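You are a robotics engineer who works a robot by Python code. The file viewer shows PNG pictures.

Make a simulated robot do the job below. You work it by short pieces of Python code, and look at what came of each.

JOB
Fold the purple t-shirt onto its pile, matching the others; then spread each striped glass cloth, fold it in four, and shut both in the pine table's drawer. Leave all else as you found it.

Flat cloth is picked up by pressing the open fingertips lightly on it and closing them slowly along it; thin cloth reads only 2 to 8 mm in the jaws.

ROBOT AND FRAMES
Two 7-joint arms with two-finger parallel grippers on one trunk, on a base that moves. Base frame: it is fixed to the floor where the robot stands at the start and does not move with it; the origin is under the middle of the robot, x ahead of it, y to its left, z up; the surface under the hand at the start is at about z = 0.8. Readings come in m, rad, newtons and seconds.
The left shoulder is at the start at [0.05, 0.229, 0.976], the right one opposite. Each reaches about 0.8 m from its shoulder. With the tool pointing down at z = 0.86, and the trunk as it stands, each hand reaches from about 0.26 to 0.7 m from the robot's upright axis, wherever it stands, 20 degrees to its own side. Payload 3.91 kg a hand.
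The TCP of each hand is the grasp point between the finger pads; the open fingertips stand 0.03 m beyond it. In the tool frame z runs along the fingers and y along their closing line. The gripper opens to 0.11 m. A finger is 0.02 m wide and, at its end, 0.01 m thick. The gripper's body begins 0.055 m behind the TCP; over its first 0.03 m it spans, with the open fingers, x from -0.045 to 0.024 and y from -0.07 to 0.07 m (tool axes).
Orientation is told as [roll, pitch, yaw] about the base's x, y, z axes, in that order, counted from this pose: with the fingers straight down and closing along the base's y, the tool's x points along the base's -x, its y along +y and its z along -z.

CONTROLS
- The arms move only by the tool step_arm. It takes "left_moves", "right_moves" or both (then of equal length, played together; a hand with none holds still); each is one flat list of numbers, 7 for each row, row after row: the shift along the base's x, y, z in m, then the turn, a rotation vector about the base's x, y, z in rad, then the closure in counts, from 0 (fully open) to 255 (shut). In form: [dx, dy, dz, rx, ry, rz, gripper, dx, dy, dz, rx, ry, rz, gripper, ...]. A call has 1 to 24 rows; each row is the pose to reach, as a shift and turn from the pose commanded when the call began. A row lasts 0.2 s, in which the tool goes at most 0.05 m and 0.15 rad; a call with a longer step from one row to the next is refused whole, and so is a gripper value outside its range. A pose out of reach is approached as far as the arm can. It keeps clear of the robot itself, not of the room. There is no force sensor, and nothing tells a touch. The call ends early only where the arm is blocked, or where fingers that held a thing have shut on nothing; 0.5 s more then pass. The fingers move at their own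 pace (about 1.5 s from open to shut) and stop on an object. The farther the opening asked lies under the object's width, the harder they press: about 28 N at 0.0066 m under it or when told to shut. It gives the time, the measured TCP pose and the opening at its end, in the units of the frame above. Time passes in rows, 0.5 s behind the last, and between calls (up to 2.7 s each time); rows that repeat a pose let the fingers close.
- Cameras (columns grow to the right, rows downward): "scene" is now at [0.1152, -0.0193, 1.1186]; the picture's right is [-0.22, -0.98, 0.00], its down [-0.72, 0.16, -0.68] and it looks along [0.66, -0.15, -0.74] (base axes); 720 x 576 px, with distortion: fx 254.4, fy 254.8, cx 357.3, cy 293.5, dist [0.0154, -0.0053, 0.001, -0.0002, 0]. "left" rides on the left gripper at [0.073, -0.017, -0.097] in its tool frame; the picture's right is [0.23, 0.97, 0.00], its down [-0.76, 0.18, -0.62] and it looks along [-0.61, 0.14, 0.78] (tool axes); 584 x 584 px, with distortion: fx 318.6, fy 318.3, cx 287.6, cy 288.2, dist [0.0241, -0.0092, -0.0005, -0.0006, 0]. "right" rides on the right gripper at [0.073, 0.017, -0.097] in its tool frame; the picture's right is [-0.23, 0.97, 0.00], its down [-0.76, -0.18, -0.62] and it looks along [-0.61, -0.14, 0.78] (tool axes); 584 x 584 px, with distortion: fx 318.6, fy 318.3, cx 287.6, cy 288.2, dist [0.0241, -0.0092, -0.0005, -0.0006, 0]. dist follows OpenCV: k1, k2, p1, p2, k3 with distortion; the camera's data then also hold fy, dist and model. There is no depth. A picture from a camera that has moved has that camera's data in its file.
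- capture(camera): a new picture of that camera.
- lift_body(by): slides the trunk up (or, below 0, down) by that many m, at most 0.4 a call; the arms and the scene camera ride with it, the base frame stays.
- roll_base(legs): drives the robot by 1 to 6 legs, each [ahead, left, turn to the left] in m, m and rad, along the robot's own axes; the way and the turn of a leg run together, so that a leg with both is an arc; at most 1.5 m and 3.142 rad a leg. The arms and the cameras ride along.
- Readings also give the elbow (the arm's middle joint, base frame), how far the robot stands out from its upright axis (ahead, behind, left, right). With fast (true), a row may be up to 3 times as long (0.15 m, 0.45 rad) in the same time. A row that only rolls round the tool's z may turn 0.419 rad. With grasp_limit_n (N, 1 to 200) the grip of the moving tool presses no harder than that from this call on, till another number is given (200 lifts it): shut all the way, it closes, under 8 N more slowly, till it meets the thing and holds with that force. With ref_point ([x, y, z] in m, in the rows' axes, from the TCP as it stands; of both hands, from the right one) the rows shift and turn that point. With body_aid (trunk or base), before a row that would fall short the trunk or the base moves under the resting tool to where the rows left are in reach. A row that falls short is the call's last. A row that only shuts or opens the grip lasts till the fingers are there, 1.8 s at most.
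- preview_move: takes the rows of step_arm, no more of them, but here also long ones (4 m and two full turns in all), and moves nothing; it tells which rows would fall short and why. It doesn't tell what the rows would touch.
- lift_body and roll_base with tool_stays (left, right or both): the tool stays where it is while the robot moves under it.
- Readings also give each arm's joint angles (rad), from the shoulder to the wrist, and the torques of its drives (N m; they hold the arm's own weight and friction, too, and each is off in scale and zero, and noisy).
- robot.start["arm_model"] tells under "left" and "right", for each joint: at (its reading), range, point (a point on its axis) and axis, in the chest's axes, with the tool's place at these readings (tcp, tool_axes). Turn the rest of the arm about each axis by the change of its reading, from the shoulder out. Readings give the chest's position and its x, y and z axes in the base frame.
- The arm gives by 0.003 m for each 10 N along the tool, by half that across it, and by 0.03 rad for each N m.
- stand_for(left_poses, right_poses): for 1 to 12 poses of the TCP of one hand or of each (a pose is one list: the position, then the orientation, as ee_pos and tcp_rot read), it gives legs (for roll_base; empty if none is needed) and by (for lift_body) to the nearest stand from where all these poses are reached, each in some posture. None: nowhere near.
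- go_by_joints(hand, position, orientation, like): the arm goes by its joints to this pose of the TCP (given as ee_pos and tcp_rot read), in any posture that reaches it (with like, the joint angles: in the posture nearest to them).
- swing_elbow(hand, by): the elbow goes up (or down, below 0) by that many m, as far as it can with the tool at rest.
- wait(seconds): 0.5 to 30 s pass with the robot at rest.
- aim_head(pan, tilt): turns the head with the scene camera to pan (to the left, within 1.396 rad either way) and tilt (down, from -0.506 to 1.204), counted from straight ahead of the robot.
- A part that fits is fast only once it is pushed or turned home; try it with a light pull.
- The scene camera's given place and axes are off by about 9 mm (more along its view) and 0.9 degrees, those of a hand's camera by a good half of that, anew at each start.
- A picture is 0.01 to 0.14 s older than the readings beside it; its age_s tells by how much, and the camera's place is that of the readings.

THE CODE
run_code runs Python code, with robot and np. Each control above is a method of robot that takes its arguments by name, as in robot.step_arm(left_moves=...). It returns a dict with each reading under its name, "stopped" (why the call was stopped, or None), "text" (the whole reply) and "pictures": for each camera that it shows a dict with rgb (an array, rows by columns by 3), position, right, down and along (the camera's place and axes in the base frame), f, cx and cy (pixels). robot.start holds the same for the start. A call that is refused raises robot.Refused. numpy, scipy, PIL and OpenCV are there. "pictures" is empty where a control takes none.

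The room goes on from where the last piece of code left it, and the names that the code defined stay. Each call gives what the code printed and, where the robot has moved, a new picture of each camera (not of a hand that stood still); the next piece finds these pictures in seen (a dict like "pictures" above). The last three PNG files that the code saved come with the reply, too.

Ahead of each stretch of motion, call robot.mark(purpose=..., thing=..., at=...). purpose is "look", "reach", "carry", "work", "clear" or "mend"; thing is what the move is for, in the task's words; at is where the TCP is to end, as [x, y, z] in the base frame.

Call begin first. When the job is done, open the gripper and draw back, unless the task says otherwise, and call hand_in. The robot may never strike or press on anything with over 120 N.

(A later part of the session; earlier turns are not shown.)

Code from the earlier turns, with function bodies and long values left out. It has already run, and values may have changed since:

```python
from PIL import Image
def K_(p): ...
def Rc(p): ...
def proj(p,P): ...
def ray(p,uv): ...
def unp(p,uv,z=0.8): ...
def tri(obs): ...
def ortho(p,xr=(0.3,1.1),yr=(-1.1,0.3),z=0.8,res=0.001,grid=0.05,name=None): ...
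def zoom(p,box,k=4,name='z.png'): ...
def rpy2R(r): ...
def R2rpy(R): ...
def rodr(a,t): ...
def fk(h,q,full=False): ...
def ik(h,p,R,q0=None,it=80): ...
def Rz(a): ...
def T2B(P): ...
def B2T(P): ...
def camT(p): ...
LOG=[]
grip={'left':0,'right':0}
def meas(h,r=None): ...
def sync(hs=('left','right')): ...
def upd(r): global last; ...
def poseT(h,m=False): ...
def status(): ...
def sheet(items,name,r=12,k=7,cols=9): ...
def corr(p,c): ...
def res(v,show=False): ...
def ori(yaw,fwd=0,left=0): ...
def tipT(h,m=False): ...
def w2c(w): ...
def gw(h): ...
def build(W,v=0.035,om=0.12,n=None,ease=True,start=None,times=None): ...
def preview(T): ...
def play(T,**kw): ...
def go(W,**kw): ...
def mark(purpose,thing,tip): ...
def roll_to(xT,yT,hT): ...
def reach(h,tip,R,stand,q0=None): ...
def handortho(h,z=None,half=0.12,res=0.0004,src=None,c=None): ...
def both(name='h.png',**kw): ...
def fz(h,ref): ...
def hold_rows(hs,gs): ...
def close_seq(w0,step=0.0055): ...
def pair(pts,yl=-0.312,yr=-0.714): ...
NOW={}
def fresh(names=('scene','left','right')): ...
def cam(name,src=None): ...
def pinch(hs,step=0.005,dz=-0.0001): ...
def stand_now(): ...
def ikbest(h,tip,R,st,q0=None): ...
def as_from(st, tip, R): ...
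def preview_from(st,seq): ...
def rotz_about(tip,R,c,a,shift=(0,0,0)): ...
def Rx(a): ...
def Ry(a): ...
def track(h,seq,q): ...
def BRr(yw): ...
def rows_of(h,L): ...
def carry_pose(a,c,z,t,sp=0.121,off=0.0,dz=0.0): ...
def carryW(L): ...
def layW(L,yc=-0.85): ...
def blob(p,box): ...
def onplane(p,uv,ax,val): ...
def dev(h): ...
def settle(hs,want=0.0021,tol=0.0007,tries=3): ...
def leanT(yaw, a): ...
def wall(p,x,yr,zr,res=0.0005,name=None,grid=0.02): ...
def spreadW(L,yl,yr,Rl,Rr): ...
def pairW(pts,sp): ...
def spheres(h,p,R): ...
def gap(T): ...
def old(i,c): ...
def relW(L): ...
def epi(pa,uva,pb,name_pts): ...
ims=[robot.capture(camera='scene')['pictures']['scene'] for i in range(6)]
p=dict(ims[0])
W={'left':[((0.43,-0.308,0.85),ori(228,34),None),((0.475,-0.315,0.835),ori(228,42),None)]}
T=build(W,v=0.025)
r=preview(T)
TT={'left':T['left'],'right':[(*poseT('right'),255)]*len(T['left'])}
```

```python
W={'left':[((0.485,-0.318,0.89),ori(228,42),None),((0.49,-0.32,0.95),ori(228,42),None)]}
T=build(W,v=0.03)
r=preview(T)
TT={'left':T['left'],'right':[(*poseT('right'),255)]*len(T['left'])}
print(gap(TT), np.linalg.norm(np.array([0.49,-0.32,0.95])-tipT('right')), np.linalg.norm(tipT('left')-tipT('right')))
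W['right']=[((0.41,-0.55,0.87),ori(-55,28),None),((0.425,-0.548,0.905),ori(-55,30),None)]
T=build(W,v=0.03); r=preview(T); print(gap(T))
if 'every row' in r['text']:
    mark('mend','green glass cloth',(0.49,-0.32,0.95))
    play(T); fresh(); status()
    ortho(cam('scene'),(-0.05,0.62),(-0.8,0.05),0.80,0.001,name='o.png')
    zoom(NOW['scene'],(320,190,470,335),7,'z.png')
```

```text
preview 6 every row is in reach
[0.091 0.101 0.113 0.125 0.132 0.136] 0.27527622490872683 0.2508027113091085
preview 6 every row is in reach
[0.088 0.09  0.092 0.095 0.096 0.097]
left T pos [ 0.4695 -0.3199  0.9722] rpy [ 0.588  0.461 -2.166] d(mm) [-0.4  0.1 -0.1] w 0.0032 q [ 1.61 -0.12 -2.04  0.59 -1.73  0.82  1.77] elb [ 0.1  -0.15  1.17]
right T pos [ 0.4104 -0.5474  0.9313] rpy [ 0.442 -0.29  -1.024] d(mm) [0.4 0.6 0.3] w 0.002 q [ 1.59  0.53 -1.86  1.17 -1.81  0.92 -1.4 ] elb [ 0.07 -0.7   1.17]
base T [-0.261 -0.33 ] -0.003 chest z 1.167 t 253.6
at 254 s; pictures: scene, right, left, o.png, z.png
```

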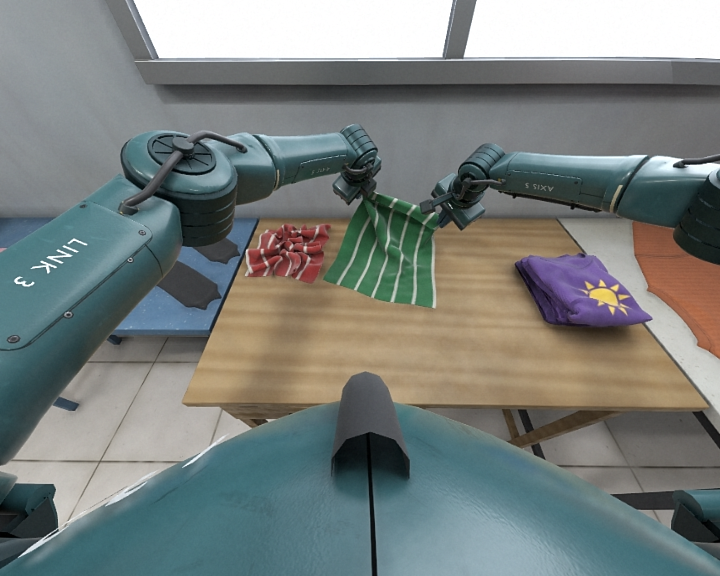

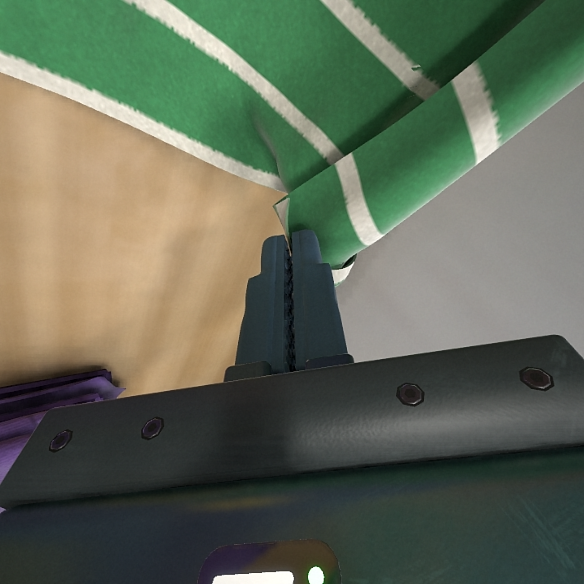

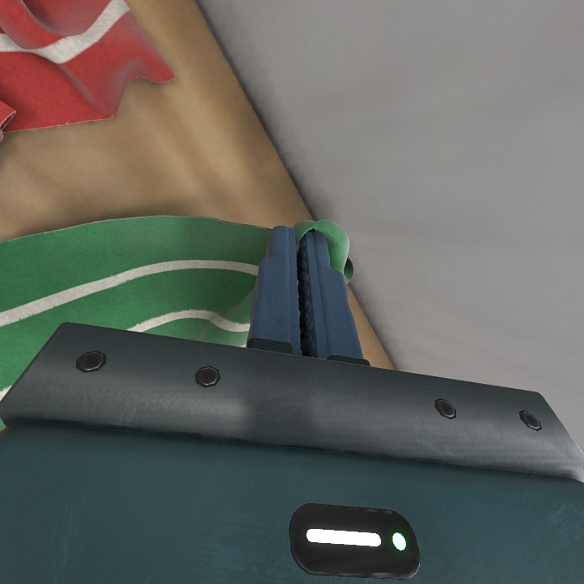

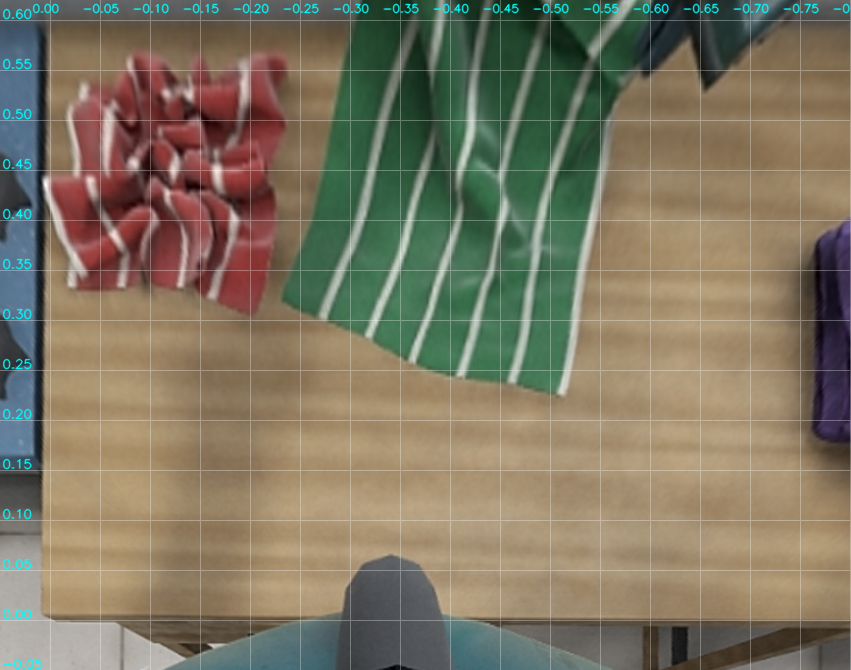

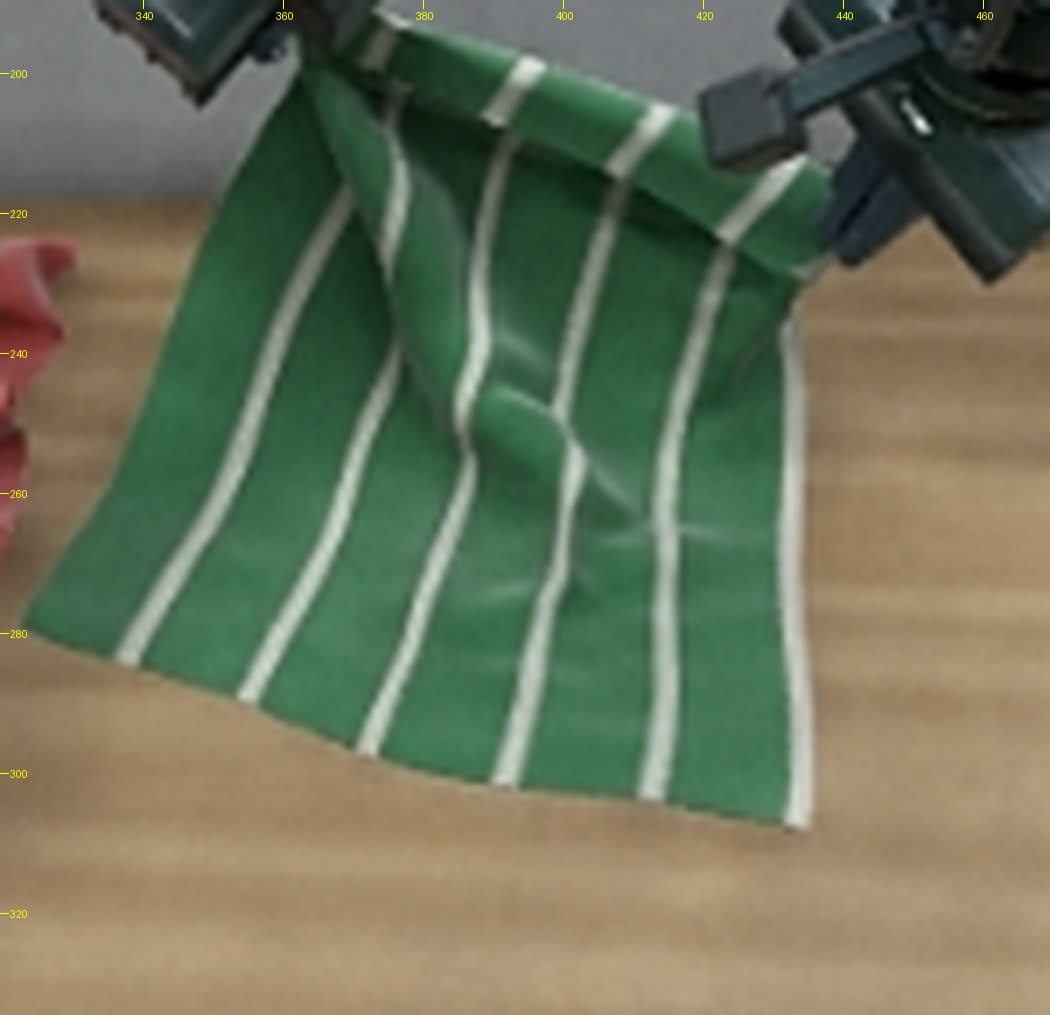

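```python
W={'left':[((0.50,-0.322,0.89),ori(228,44),None),((0.505,-0.324,0.84),ori(228,46),None)],
   'right':[((0.44,-0.546,0.87),ori(-55,33),None),((0.45,-0.545,0.838),ori(-55,35),None)]}
T=build(W,v=0.03); r=preview(T); print(gap(T))
if 'every row' in r['text']:
    mark('mend','green glass cloth',(0.505,-0.324,0.84))
    play(T)
    mark('clear','green glass cloth',(0.46,-0.29,0.9))
    W={'left':[(None,None,0.03),((0.485,-0.305,0.875),ori(222,40),0.034),((0.44,-0.285,0.90),ori(205,28),0.034)],
       'right':[(None,None,0.03),((0.43,-0.558,0.872),ori(-52,30),0.034),((0.385,-0.55,0.90),ori(-40,20),0.034)]}
    T=build(W,v=0.03); r=preview(T); print(gap(T))
    play(T); fresh(); status()
    ortho(cam('scene'),(-0.05,0.62),(-0.8,0.05),0.80,0.001,name='o.png')
```

```text
preview 6 left hand would fall short: row 4, 5, 6 (row 4: the arm is stretched; short by 0.015 m and 0.017 rad; the last pose is in reach with the trunk moved by -0.05 m; with body_aid the robot looks for a place from which the rows are in reach)
[0.095 0.089 0.085 0.079 0.075 0.073]
at 254 s; pictures: scene
```

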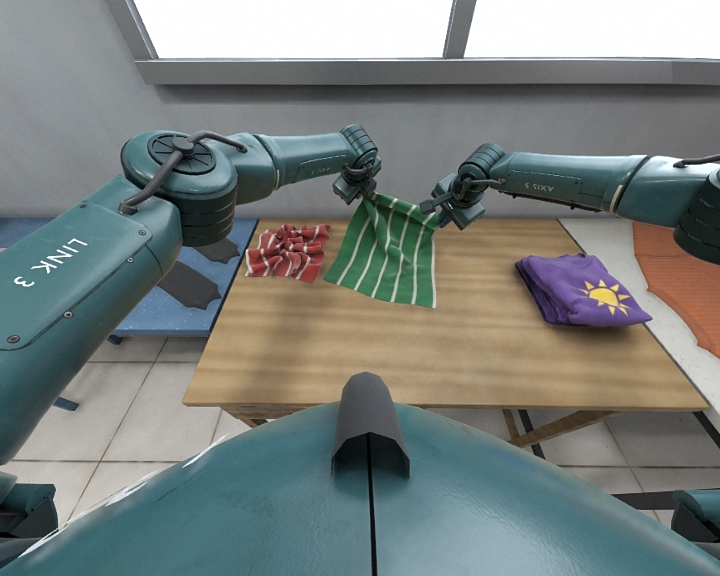

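```python
W={'left':[((0.488,-0.32,0.895),ori(228,43),None),((0.484,-0.32,0.848),ori(228,44),None)],
   'right':[((0.44,-0.546,0.87),ori(-55,33),None),((0.448,-0.545,0.84),ori(-55,35),None)]}
T=build(W,v=0.03); r=preview(T); print(gap(T))
if 'every row' in r['text']:
    mark('mend','green glass cloth',(0.484,-0.32,0.848))
    play(T)
    mark('clear','green glass cloth',(0.42,-0.285,0.91))
    W={'left':[(None,None,0.03),((0.462,-0.30,0.882),ori(222,38),0.034),((0.42,-0.282,0.91),ori(205,26),0.034)],
       'right':[(None,None,0.03),((0.428,-0.558,0.874),ori(-52,30),0.034),((0.385,-0.55,0.90),ori(-40,20),0.034)]}
    T=build(W,v=0.03); r=preview(T); print(gap(T))
    if 'every row' in r['text']: play(T)
    fresh(); status()
    ortho(cam('scene'),(-0.05,0.62),(-0.8,0.05),0.80,0.001,name='o.png')
```

```text
preview 5 every row is in reach
[0.094 0.087 0.082 0.078 0.076]
preview 9 every row is in reach
[0.076 0.076 0.077 0.093 0.107 0.115 0.12  0.121 0.12 ]
left T pos [ 0.4065 -0.2818  0.9372] rpy [ 0.204  0.405 -2.665] d(mm) [-0.3  0.2  0.2] w 0.0324 q [ 1.66  0.08 -2.01  0.91 -1.6   0.99  1.36] elb [ 0.1  -0.09  1.19]
right T pos [ 0.3744 -0.5493  0.9289] rpy [ 0.23  -0.265 -0.733] d(mm) [-0.3  0.7  0.7] w 0.0324 q [ 1.64  0.56 -1.89  1.22 -1.66  1.05 -1.72] elb [ 0.06 -0.71  1.18]
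base T [-0.261 -0.33 ] -0.003 chest z 1.1661 t 257.7
at 258 s; pictures: scene, right, left, o.png
```

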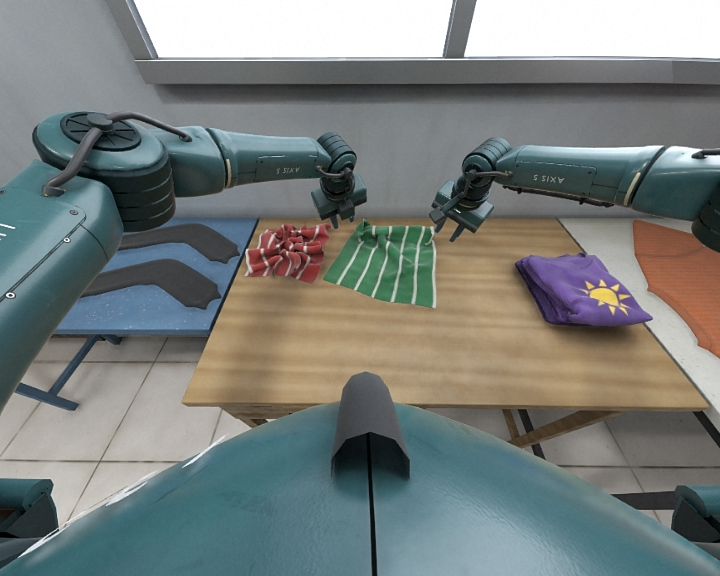

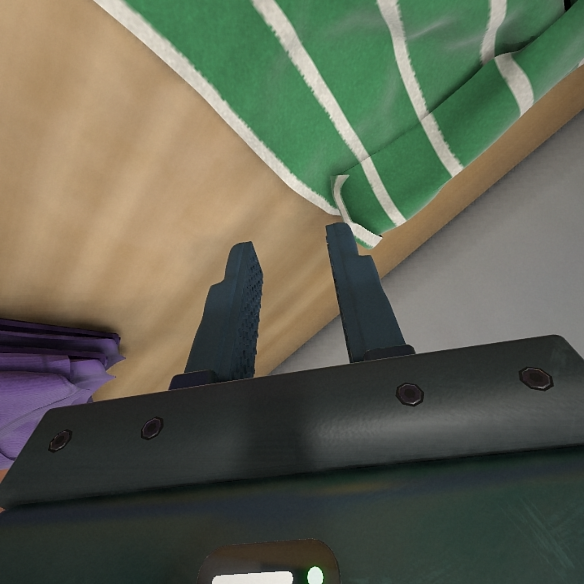

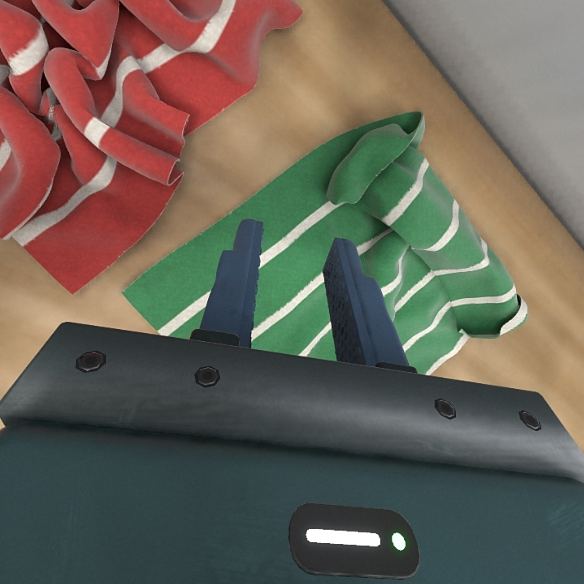

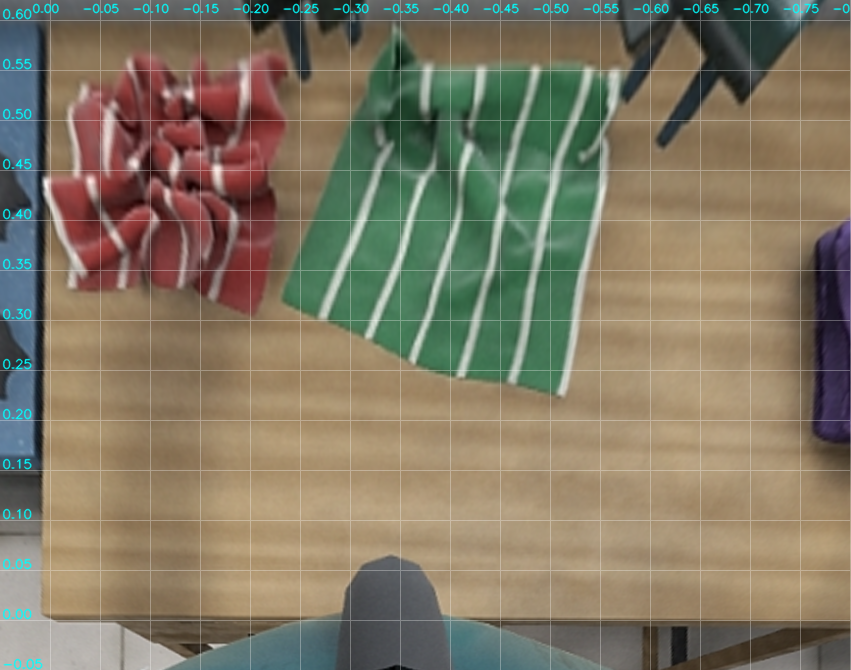

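```python
W={'left':[((0.36,-0.27,0.885),ori(178,10),0.034),((0.322,-0.265,0.825),ori(155),0.034)],
   'right':[((0.30,-0.512,0.88),ori(-20,7),0.034),((0.245,-0.490,0.828),ori(-8),0.034)]}
T=build(W,v=0.035); r=preview(T); print(gap(T))
if 'every row' in r['text']:
    mark('reach','green glass cloth',(0.322,-0.265,0.80))
    play(T); fresh(); status(); both(z=0.80,half=0.08,res=0.0003)
```

```text
preview 10 every row is in reach
[0.122 0.121 0.114 0.107 0.1   0.095 0.092 0.09  0.088 0.087]
left T pos [ 0.3214 -0.2648  0.8542] rpy [4.000e-03 2.000e-03 2.707e+00] d(mm) [-0.6  0.2 -0.8] w 0.0324 q [ 1.5   0.12 -1.93  0.88 -1.39  1.24  0.32] elb [ 0.1  -0.08  1.14]
right T pos [ 0.2451 -0.4898  0.858 ] rpy [ 0.003  0.001 -0.141] d(mm) [0.1 0.2 0. ] w 0.0324 q [ 1.56  0.55 -1.94  1.49 -1.55  1.19 -2.06] elb [ 0.06 -0.7   1.16]
base T [-0.261 -0.33 ] -0.003 chest z 1.168 t 260.1
at 260 s; pictures: scene, right, left, h.png
```

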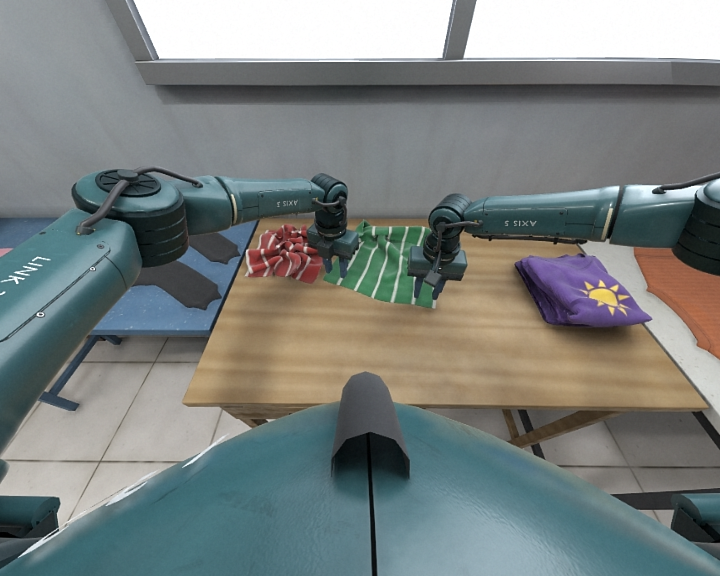

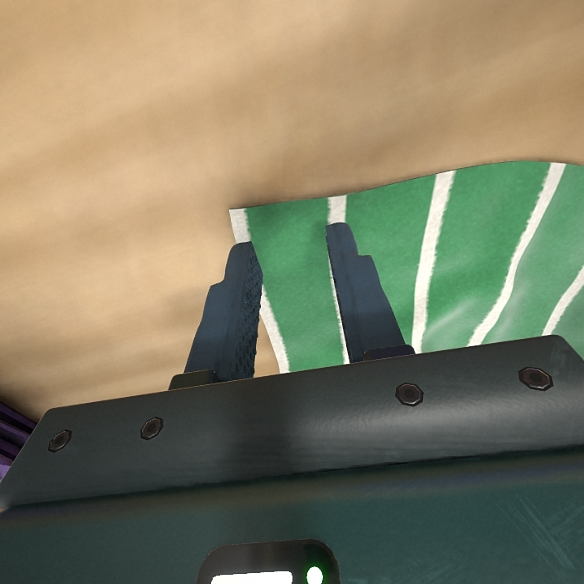

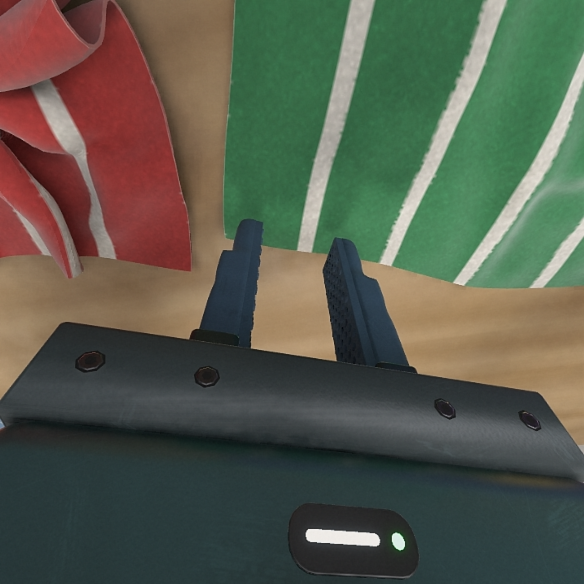

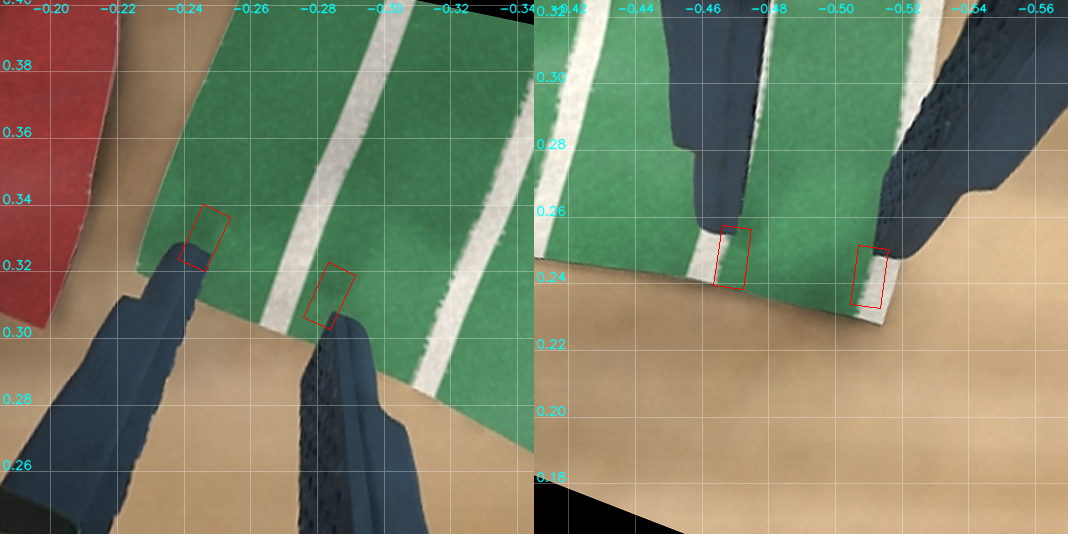

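```python
W={'left':[((0.3245,-0.2615,0.808),ori(156),0.034),((0.3245,-0.2615,0.7985),ori(156),0.034)],
   'right':[((0.248,-0.489,0.811),ori(-11),0.034),((0.248,-0.489,0.802),ori(-11),0.034)]}
go(W,v=0.012)
settle(['left','right'],want=0.0024,tol=0.001)
pinch(['left','right']); fresh(); status()
```

```text
dev {'left': np.float64(1.5), 'right': np.float64(2.2)}
left T pos [ 0.3245 -0.2615  0.83  ] rpy [-0.003  0.     2.723] d(mm) [-0.  0.  2.] w 0.0 q [ 1.44  0.09 -1.94  0.81 -1.4   1.21  0.3 ] elb [ 0.1  -0.09  1.12]
right T pos [ 0.2489 -0.4878  0.8342] rpy [ 0.    -0.005 -0.195] d(mm) [0.9 1.2 2.7] w 0.0 q [ 1.51  0.52 -1.95  1.44 -1.57  1.16 -2.02] elb [ 0.07 -0.7   1.14]
base T [-0.261 -0.33 ] -0.003 chest z 1.1679 t 264.7
at 265 s; pictures: scene, right, left
```

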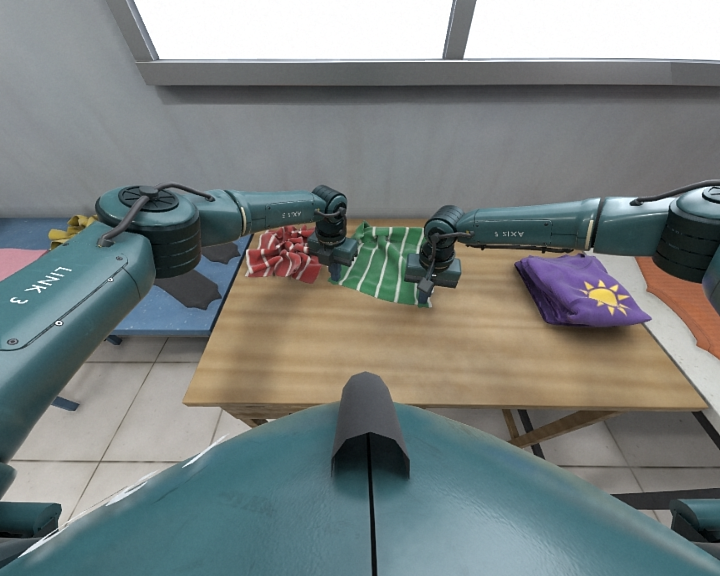

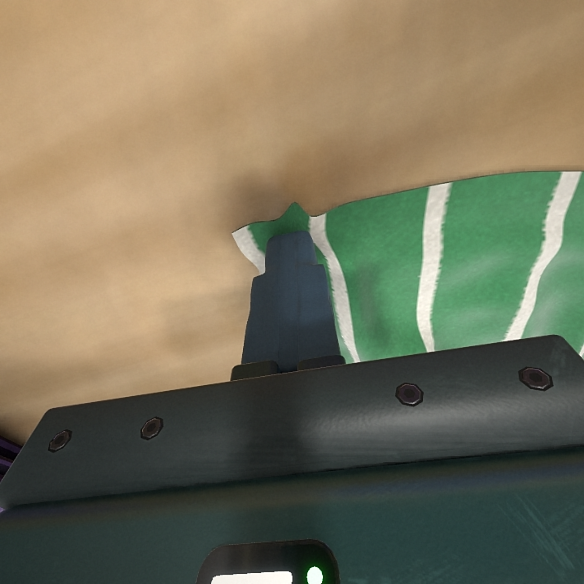

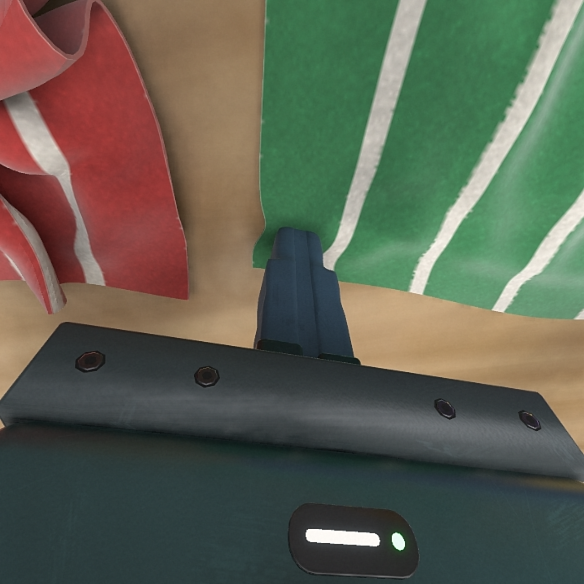

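```python
import linecache
print([k for k in LOG[-1].keys()])
prev=None
for i,l in enumerate(LOG):
    if 'left_grip_width' not in l or l.get('clock',0)<110: continue
    def tz(h):
        p=np.array(l[h+'_ee_pos']); return B2T(p).round(4)
    try: print(i,l['clock'],'L',tz('left'),l['left_grip_width'],'R',tz('right'),l['right_grip_width'])
    except Exception as e: print(e); break
zoom(NOW['right'],(200,160,400,300),5,'z.png'); zoom(NOW['left'],(200,160,400,320),5,'z2.png')
```

```text
['stopped', 'text', 'clock', 'left_ee_pos', 'left_tcp_rot', 'left_grip_width', 'left_joint angles', 'left_joint torques', 'left_elbow', 'right_ee_pos', 'right_tcp_rot', 'right_grip_width', 'right_joint angles', 'right_joint torques', 'right_elbow', "left joints allow a turn about the tool's z of", "right joints allow a turn about the tool's z of", 'trunk travel left (down, up)', 'robot x, y, heading', 'stands out', 'chest position', 'chest axes', 'head pan, tilt']
35 113.5 L [ 0.1636 -0.7853  0.8843] 0.008 R [ 0.1611 -0.9176  0.8874] 0.0072
36 117.8 L [ 0.1672 -0.6199  0.9899] 0.0392 R [ 0.0955 -0.9332  0.9897] 0.0396
37 121.3 L [ 0.152  -0.3005  0.99  ] 0.0392 R [ 0.0787 -0.6133  0.9898] 0.0396
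38 122.4 L [ 0.1521 -0.3     0.99  ] 0.0392 R [ 0.0788 -0.6128  0.9899] 0.0396
39 125.7 L [ 0.0527 -0.0269  0.862 ] 0.0272 R [ 0.0574 -0.1928  0.8647] 0.0264
40 128.0 L [ 0.051  -0.0288  0.8306] 0.0276 R [ 0.0766 -0.1966  0.8342] 0.0264
41 134.3 L [ 0.0516 -0.0296  0.8306] 0.0028 R [ 0.0762 -0.1966  0.8343] 0.0028
42 136.2 L [ 0.09   -0.0348  0.9503] 0.0028 R [ 0.1013 -0.2357  0.9531] 0.0024
43 139.9 L [ 0.2882 -0.3104  1.1972] 0.0028 R [ 0.2983 -0.5201  1.2004] 0.0024
44 143.9 L [ 0.1927 -0.3196  0.9891] 0.0028 R [ 0.2013 -0.5464  0.9861] 0.0024
45 146.9 L [ 0.0602 -0.317   0.8353] 0.0028 R [ 0.0753 -0.5505  0.8377] 0.0024
46 152.0 L [ 0.2419 -0.3043  0.8647] 0.0344 R [ 0.2423 -0.5768  0.8681] 0.034
47 153.3 L [ 0.2372 -0.3029  0.8297] 0.0344 R [ 0.234  -0.5878  0.8349] 0.034
48 153.6 L [ 0.2372 -0.3029  0.8296] 0.0344 R [ 0.2341 -0.5879  0.8349] 0.034
49 160.4 L [ 0.2373 -0.3029  0.8297] 0.0024 R [ 0.2344 -0.5876  0.8349] 0.0028
50 163.2 L [ 0.2984 -0.3013  1.0226] 0.0024 R [ 0.2979 -0.5902  1.0257] 0.0028
51 167.2 L [ 0.0796 -0.246   0.8358] 0.0024 R [ 0.0799 -0.5333  0.8387] 0.0028
52 171.3 L [ 0.2657 -0.3878  0.8642] 0.0328 R [ 0.0946 -0.3873  0.867 ] 0.0324
53 173.0 L [ 0.2498 -0.3811  0.8307] 0.0312 R [ 0.0908 -0.398   0.8368] 0.032
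54 173.5 L [ 0.2499 -0.3811  0.8307] 0.0312 R [ 0.0907 -0.398   0.8368] 0.032
55 180.3 L [ 0.2505 -0.3811  0.8314] 0.0044 R [ 0.0904 -0.3985  0.8355] 0.0004
56 181.8 L [ 0.2505 -0.3812  0.8314] 0.0044 R [ 0.0935 -0.4058  0.8473] 0.032
57 183.3 L [ 0.2551 -0.3806  0.8322] 0.0032 R [ 0.1014 -0.4144  0.8362] 0.0292
58 185.9 L [ 0.2551 -0.3807  0.8322] 0.0032 R [ 0.1015 -0.4142  0.8362] 0.0
59 187.6 L [ 0.2579 -0.3808  0.8668] 0.0032 R [ 0.1093 -0.4061  0.8526] 0.0464
60 188.9 L [ 0.262  -0.3806  0.8695] 0.0032 R [ 0.1154 -0.4131  0.8346] 0.0464
61 197.3 L [ 0.262  -0.3806  0.8694] 0.0032 R [ 0.116  -0.4134  0.8346] 0.0048
62 201.7 L [ 0.2229 -0.0554  0.999 ] 0.002 R [ 0.2235 -0.2167  0.9975] 0.0044
63 204.8 L [ 0.2102 -0.3026  1.2383] 0.002 R [ 0.2106 -0.4599  1.2363] 0.0044
64 207.9 L [ 0.2104 -0.3023  1.2379] 0.002 R [ 0.1278 -0.6321  1.1546] 0.0396
65 211.3 L [ 0.105  -0.3891  1.2036] 0.002 R [ 0.1121 -0.6729  1.0567] 0.0396
66 214.5 L [ 0.3832 -0.3833  0.854 ] 0.002 R [ 0.0901 -0.6597  0.9602] 0.0396
67 217.8 L [ 0.1499 -0.2991  0.9047] 0.034 R [ 0.15   -0.4893  0.9085] 0.0352
68 220.9 L [ 0.16   -0.305   0.8545] 0.0248 R [ 0.1568 -0.4936  0.8684] 0.0232
69 222.4 L [ 0.1622 -0.3038  0.8308] 0.022 R [ 0.1611 -0.4927  0.839 ] 0.0232
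70 224.3 L [ 0.1626 -0.3036  0.8308] 0.0 R [ 0.1608 -0.4925  0.8392] 0.002
71 225.8 L [ 0.1598 -0.3037  0.8553] 0.0336 R [ 0.1608 -0.4926  0.8392] 0.002
72 227.4 L [ 0.1691 -0.3036  0.8309] 0.0296 R [ 0.1607 -0.4926  0.8392] 0.002
73 234.6 L [ 0.1694 -0.3039  0.831 ] 0.0032 R [ 0.1607 -0.4925  0.8392] 0.002
74 237.3 L [ 0.1649 -0.2899  0.9198] 0.0028 R [ 0.1632 -0.5023  0.9206] 0.002
75 240.2 L [ 0.3265 -0.2995  1.2519] 0.0028 R [ 0.3295 -0.5368  1.255 ] 0.002
76 245.2 L [ 0.3269 -0.2924  1.2531] 0.004 R [ 0.3302 -0.5435  1.2562] 0.002
77 250.3 L [ 0.3761 -0.3051  0.8616] 0.0036 R [ 0.3797 -0.5511  0.8649] 0.002
78 252.0 L [ 0.4541 -0.3159  0.8572] 0.0036 R [ 0.3799 -0.5508  0.8656] 0.002
79 253.6 L [ 0.4695 -0.3199  0.9722] 0.0032 R [ 0.4104 -0.5474  0.9313] 0.002
80 255.2 L [ 0.4632 -0.3202  0.8691] 0.0032 R [ 0.4307 -0.5447  0.8642] 0.002
81 257.7 L [ 0.4065 -0.2818  0.9372] 0.0324 R [ 0.3744 -0.5493  0.9289] 0.0324
82 260.1 L [ 0.3214 -0.2648  0.8542] 0.0324 R [ 0.2451 -0.4898  0.858 ] 0.0324
83 261.9 L [ 0.3241 -0.2611  0.83  ] 0.032 R [ 0.2487 -0.4879  0.8342] 0.0344
84 264.7 L [ 0.3245 -0.2615  0.83  ] 0.0 R [ 0.2489 -0.4878  0.8342] 0.0
at 265 s; pictures: z.png, z2.png
```

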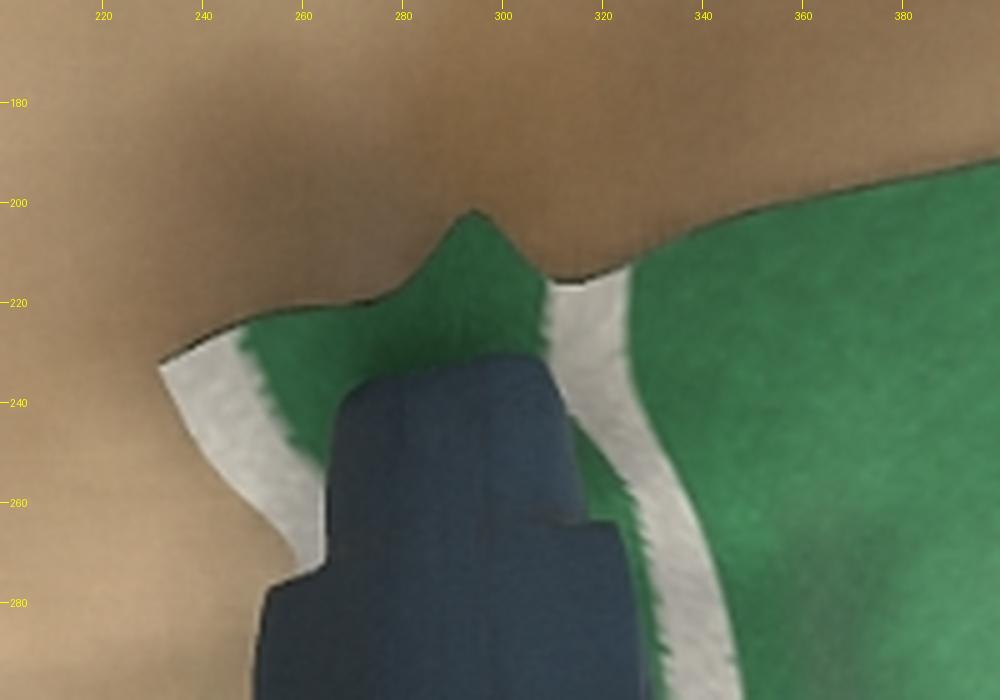

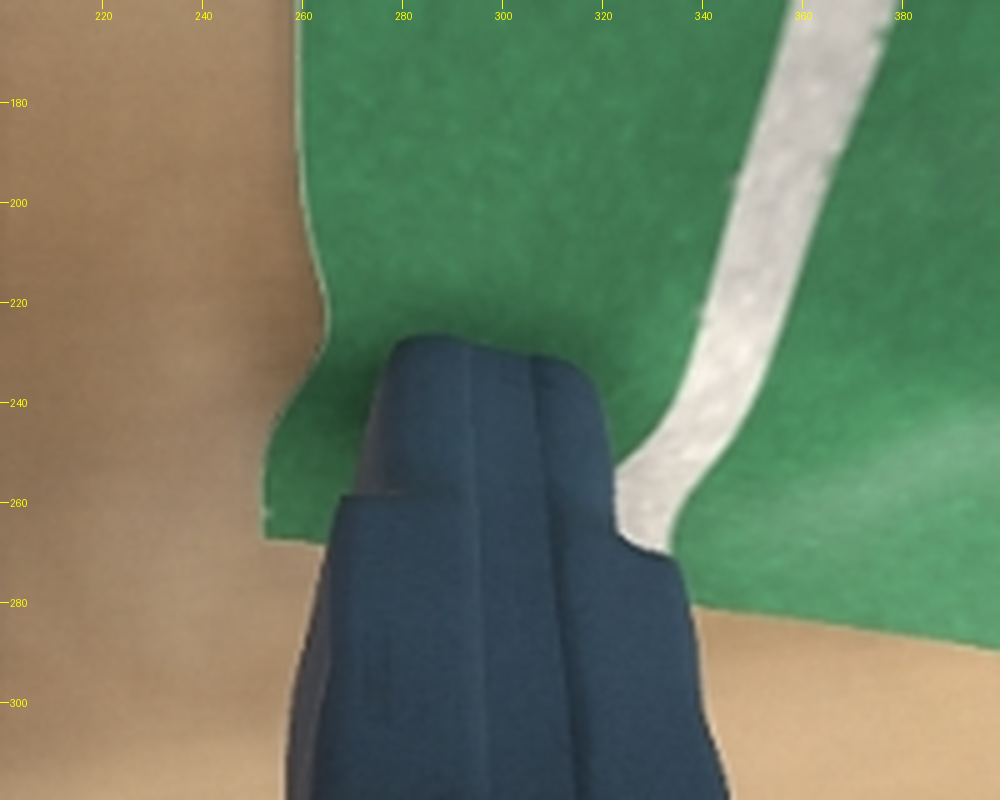

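```python
mark('mend','green glass cloth',(0.321,-0.268,0.80))
W={'left':[((0.3245,-0.2615,0.809),None,0.006),((0.321,-0.268,0.814),None,0.048)],
   'right':[((0.248,-0.489,0.812),None,0.006),((0.2465,-0.483,0.817),None,0.048)]}
go(W,v=0.012); fresh(); status(); both(z=0.80,half=0.08,res=0.0003)
```

```text
left T pos [ 0.3211 -0.2683  0.8443] rpy [-3.000e-03  1.000e-03  2.723e+00] d(mm) [ 0.1 -0.3  0.3] w 0.048 q [ 1.48  0.1  -1.93  0.86 -1.4   1.23  0.34] elb [ 0.1  -0.09  1.13]
right T pos [ 0.2474 -0.4827  0.8476] rpy [-0.002  0.    -0.195] d(mm) [0.9 0.3 0.6] w 0.048 q [ 1.53  0.52 -1.94  1.46 -1.56  1.18 -2.  ] elb [ 0.07 -0.7   1.15]
base T [-0.261 -0.33 ] -0.003 chest z 1.168 t 266.2
at 266 s; pictures: scene, right, left, h.png
```

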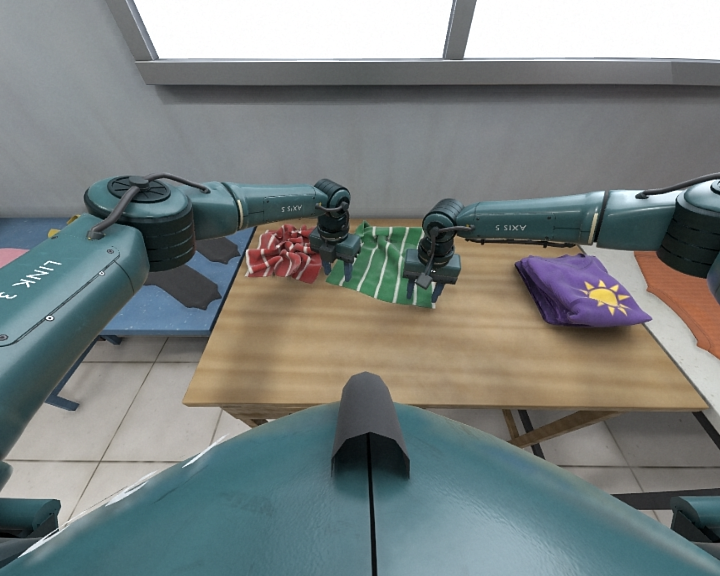

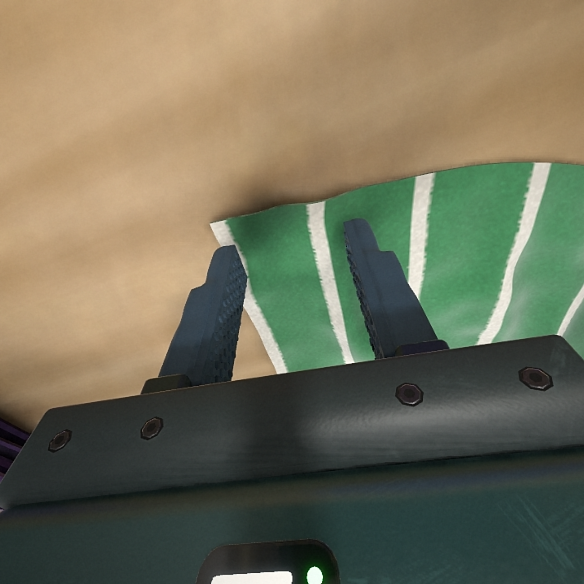

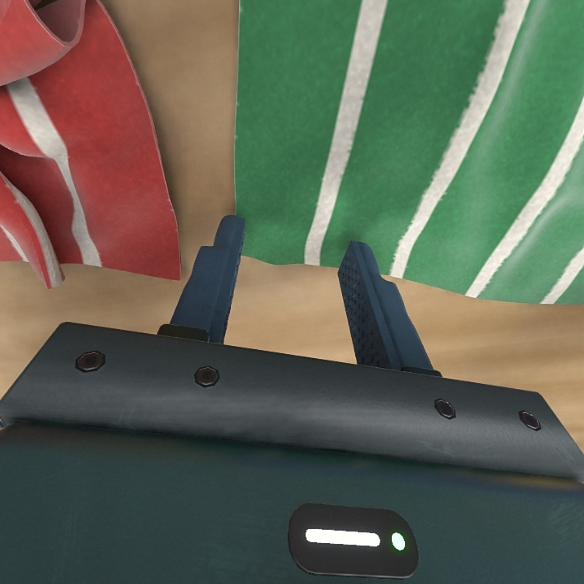

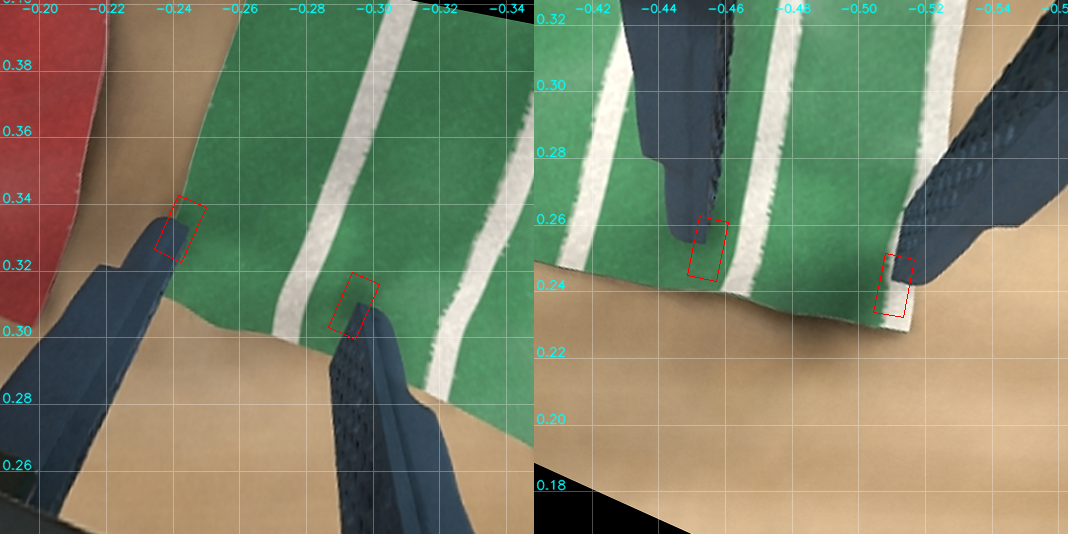

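```python
W={'left':[((0.3155,-0.2735,0.806),None,None),((0.3155,-0.2735,0.7970),None,None)],
   'right':[((0.2445,-0.4815,0.809),None,None),((0.2445,-0.4815,0.8012),None,None)]}
go(W,v=0.012)
settle(['left','right'],want=0.003,tol=0.001)
pinch(['left','right'],step=0.0036); fresh(); status()
```

```text
dev {'left': np.float64(2.9), 'right': np.float64(3.1)}
left T pos [ 0.3152 -0.2747  0.83  ] rpy [0.    0.005 2.721] d(mm) [-0.3 -1.2  4. ] w 0.0052 q [ 1.45  0.08 -1.94  0.85 -1.41  1.2   0.35] elb [ 0.1  -0.09  1.12]
right T pos [ 0.2456 -0.4791  0.8344] rpy [ 0.004 -0.007 -0.193] d(mm) [1.1 2.4 4.2] w 0.0044 q [ 1.51  0.51 -1.94  1.45 -1.58  1.16 -2.  ] elb [ 0.07 -0.69  1.14]
base T [-0.261 -0.33 ] -0.003 chest z 1.1678 t 276.5
at 277 s; pictures: scene, right, left
```

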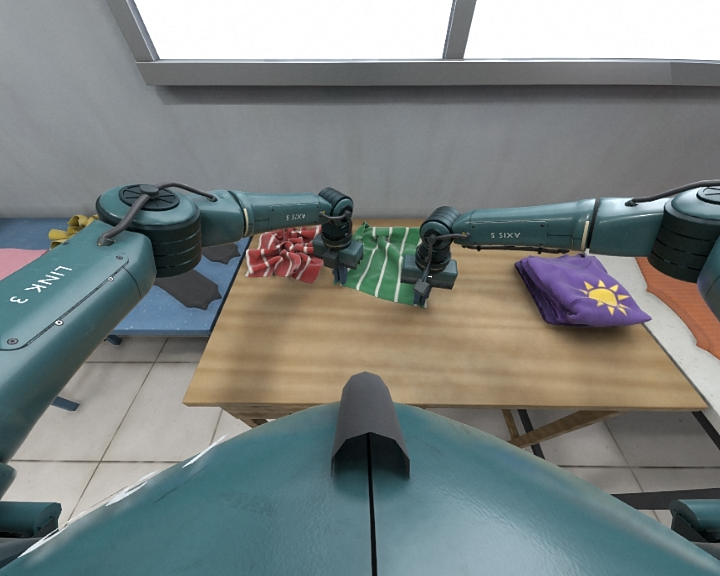

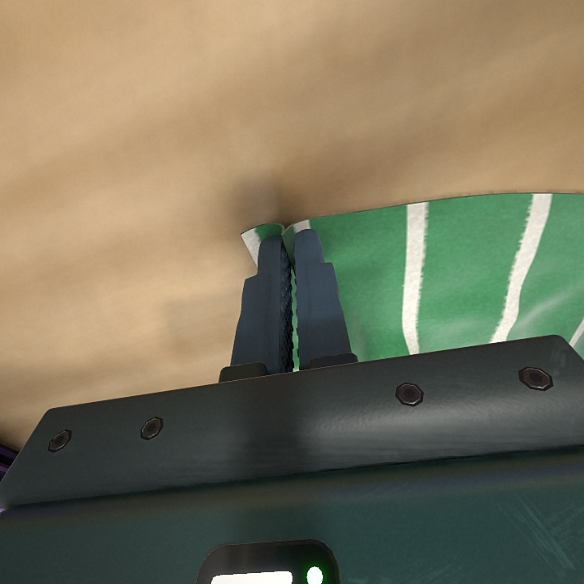

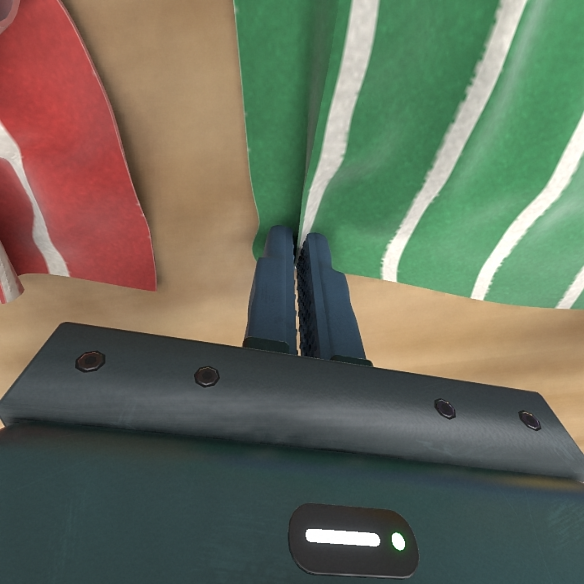

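```python
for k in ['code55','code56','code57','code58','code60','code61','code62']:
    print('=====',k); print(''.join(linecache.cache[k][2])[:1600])
for i in (43,44,45,46,50,51): print(i,B2T(LOG[i]['chest position']).round(3))
```

```text
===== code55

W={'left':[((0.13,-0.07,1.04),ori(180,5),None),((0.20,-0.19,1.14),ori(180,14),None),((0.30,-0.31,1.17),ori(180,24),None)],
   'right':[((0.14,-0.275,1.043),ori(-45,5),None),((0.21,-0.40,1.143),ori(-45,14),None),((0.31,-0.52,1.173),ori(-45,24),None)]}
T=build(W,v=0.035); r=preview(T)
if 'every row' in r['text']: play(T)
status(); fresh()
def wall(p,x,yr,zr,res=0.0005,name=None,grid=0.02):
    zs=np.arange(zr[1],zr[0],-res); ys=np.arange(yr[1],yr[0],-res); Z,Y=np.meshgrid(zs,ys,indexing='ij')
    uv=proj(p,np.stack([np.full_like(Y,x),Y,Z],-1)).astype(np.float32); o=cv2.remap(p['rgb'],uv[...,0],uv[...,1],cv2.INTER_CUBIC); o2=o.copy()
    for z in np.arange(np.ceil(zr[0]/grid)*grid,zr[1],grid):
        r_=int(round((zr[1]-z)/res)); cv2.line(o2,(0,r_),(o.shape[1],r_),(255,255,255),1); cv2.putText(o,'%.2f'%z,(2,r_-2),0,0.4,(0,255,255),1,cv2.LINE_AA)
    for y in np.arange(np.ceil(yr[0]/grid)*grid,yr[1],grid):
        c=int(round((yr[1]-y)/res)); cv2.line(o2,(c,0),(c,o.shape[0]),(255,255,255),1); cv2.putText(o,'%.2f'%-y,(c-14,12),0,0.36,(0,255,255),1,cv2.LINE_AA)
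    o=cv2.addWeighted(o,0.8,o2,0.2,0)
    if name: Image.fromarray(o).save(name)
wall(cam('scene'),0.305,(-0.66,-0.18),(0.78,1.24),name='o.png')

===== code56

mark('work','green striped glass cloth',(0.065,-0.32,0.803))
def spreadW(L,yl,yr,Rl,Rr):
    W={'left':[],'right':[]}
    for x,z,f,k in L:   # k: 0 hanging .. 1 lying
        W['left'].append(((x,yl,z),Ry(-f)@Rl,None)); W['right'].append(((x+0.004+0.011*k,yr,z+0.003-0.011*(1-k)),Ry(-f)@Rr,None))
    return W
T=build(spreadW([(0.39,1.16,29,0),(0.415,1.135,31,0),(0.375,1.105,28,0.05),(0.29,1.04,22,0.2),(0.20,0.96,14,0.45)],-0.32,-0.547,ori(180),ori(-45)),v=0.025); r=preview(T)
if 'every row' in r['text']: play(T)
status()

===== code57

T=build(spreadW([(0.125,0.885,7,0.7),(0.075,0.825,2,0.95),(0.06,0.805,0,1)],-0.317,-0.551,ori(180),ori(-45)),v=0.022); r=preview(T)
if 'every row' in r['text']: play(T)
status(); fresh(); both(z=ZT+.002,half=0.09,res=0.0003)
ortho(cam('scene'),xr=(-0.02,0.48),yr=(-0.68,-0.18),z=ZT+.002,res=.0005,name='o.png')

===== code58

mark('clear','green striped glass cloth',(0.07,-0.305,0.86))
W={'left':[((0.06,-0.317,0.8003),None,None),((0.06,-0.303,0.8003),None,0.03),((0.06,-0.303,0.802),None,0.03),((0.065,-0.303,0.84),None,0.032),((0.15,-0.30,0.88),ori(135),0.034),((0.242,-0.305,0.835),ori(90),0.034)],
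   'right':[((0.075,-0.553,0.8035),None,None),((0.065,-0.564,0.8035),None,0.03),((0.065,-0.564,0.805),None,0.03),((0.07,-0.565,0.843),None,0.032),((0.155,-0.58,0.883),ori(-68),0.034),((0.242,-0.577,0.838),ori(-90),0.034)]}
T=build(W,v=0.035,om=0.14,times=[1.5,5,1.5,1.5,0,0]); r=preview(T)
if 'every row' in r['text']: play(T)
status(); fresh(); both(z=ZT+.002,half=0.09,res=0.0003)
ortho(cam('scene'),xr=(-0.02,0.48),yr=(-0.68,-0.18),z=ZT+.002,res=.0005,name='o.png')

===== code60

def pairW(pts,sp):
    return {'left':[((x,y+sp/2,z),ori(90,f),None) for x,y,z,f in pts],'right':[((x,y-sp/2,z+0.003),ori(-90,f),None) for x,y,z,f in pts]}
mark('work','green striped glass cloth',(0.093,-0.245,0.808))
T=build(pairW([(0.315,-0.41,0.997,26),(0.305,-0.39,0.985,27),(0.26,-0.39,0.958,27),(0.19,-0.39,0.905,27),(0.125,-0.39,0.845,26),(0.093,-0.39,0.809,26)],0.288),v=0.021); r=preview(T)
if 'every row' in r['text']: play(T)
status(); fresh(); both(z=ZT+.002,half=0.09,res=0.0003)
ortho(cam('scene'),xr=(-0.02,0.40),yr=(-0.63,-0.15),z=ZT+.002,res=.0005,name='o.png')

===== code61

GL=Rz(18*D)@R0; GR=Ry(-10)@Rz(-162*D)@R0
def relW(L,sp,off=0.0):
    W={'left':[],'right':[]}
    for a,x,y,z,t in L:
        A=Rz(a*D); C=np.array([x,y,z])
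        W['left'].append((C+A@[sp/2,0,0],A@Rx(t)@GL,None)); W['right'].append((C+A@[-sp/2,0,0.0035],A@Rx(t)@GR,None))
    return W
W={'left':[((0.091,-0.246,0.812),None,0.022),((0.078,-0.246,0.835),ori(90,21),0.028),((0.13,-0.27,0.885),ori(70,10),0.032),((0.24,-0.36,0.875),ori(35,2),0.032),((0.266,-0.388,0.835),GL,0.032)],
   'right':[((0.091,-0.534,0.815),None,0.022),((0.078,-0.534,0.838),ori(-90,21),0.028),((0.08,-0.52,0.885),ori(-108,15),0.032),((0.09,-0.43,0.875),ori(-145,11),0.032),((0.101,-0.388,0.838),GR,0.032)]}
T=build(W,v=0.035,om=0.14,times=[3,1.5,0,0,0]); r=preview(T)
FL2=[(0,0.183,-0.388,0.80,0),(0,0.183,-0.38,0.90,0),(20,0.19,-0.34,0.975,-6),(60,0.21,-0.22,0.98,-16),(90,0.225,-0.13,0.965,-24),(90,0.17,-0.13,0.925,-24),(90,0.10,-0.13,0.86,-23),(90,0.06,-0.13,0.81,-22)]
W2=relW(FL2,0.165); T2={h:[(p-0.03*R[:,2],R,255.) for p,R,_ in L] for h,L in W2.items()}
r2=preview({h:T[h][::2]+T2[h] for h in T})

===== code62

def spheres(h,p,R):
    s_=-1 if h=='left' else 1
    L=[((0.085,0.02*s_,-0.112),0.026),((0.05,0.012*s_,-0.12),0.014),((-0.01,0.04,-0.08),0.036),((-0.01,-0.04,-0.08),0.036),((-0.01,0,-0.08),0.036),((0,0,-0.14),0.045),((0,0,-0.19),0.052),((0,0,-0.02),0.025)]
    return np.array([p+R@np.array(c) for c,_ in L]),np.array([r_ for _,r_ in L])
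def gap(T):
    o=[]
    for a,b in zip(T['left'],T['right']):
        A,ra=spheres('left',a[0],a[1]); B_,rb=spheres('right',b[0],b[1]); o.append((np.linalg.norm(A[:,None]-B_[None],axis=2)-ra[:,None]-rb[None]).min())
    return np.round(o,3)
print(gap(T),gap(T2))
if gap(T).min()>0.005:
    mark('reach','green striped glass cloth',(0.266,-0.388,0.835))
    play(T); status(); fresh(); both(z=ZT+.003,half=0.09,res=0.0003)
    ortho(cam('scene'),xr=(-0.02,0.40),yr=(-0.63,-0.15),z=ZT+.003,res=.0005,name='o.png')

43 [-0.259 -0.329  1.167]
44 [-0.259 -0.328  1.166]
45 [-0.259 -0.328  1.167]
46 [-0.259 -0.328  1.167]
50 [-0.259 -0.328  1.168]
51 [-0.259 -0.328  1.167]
at 277 s; pictures: none, as the robot has not moved
```

```python
W={'left':[((0.317,-0.276,0.85),ori(158,2),None),((0.345,-0.30,1.0),ori(174,16),None),((0.405,-0.326,1.14),ori(180,30),None),((0.455,-0.33,1.222),ori(180,38),None)],
   'right':[((0.252,-0.484,0.853),ori(-10,2),None),((0.322,-0.517,1.003),ori(-4,16),None),((0.405,-0.546,1.141),ori(0,30),None),((0.459,-0.552,1.22),ori(0,38),None)]}
T=build(W,v=0.032); r=preview(T); print(gap(T).min())
print(np.round([np.linalg.norm((a[0]+0.03*a[1][:,2])-(b[0]+0.03*b[1][:,2])) for a,b in zip(T['left'],T['right'])],3))
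if 'every row' in r['text']:
    mark('work','green striped glass cloth',(0.455,-0.33,1.222))
    play(T); status(); fresh()
    wall(cam('scene'),0.455,(-0.68,-0.2),(0.76,1.28),res=0.0006,name='o.png')
```

```text
preview 17 left hand would fall short: row 16, 17 (row 16: the arm is stretched; short by 0.005 m and 0.0 rad; the last pose is in reach with the trunk moved by 0.05 m; with body_aid the robot looks for a place from which the rows are in reach)
0.066
[0.219 0.218 0.217 0.217 0.217 0.217 0.218 0.218 0.219 0.219 0.219 0.219
 0.22  0.221 0.221 0.222 0.222]
at 277 s; pictures: scene
```

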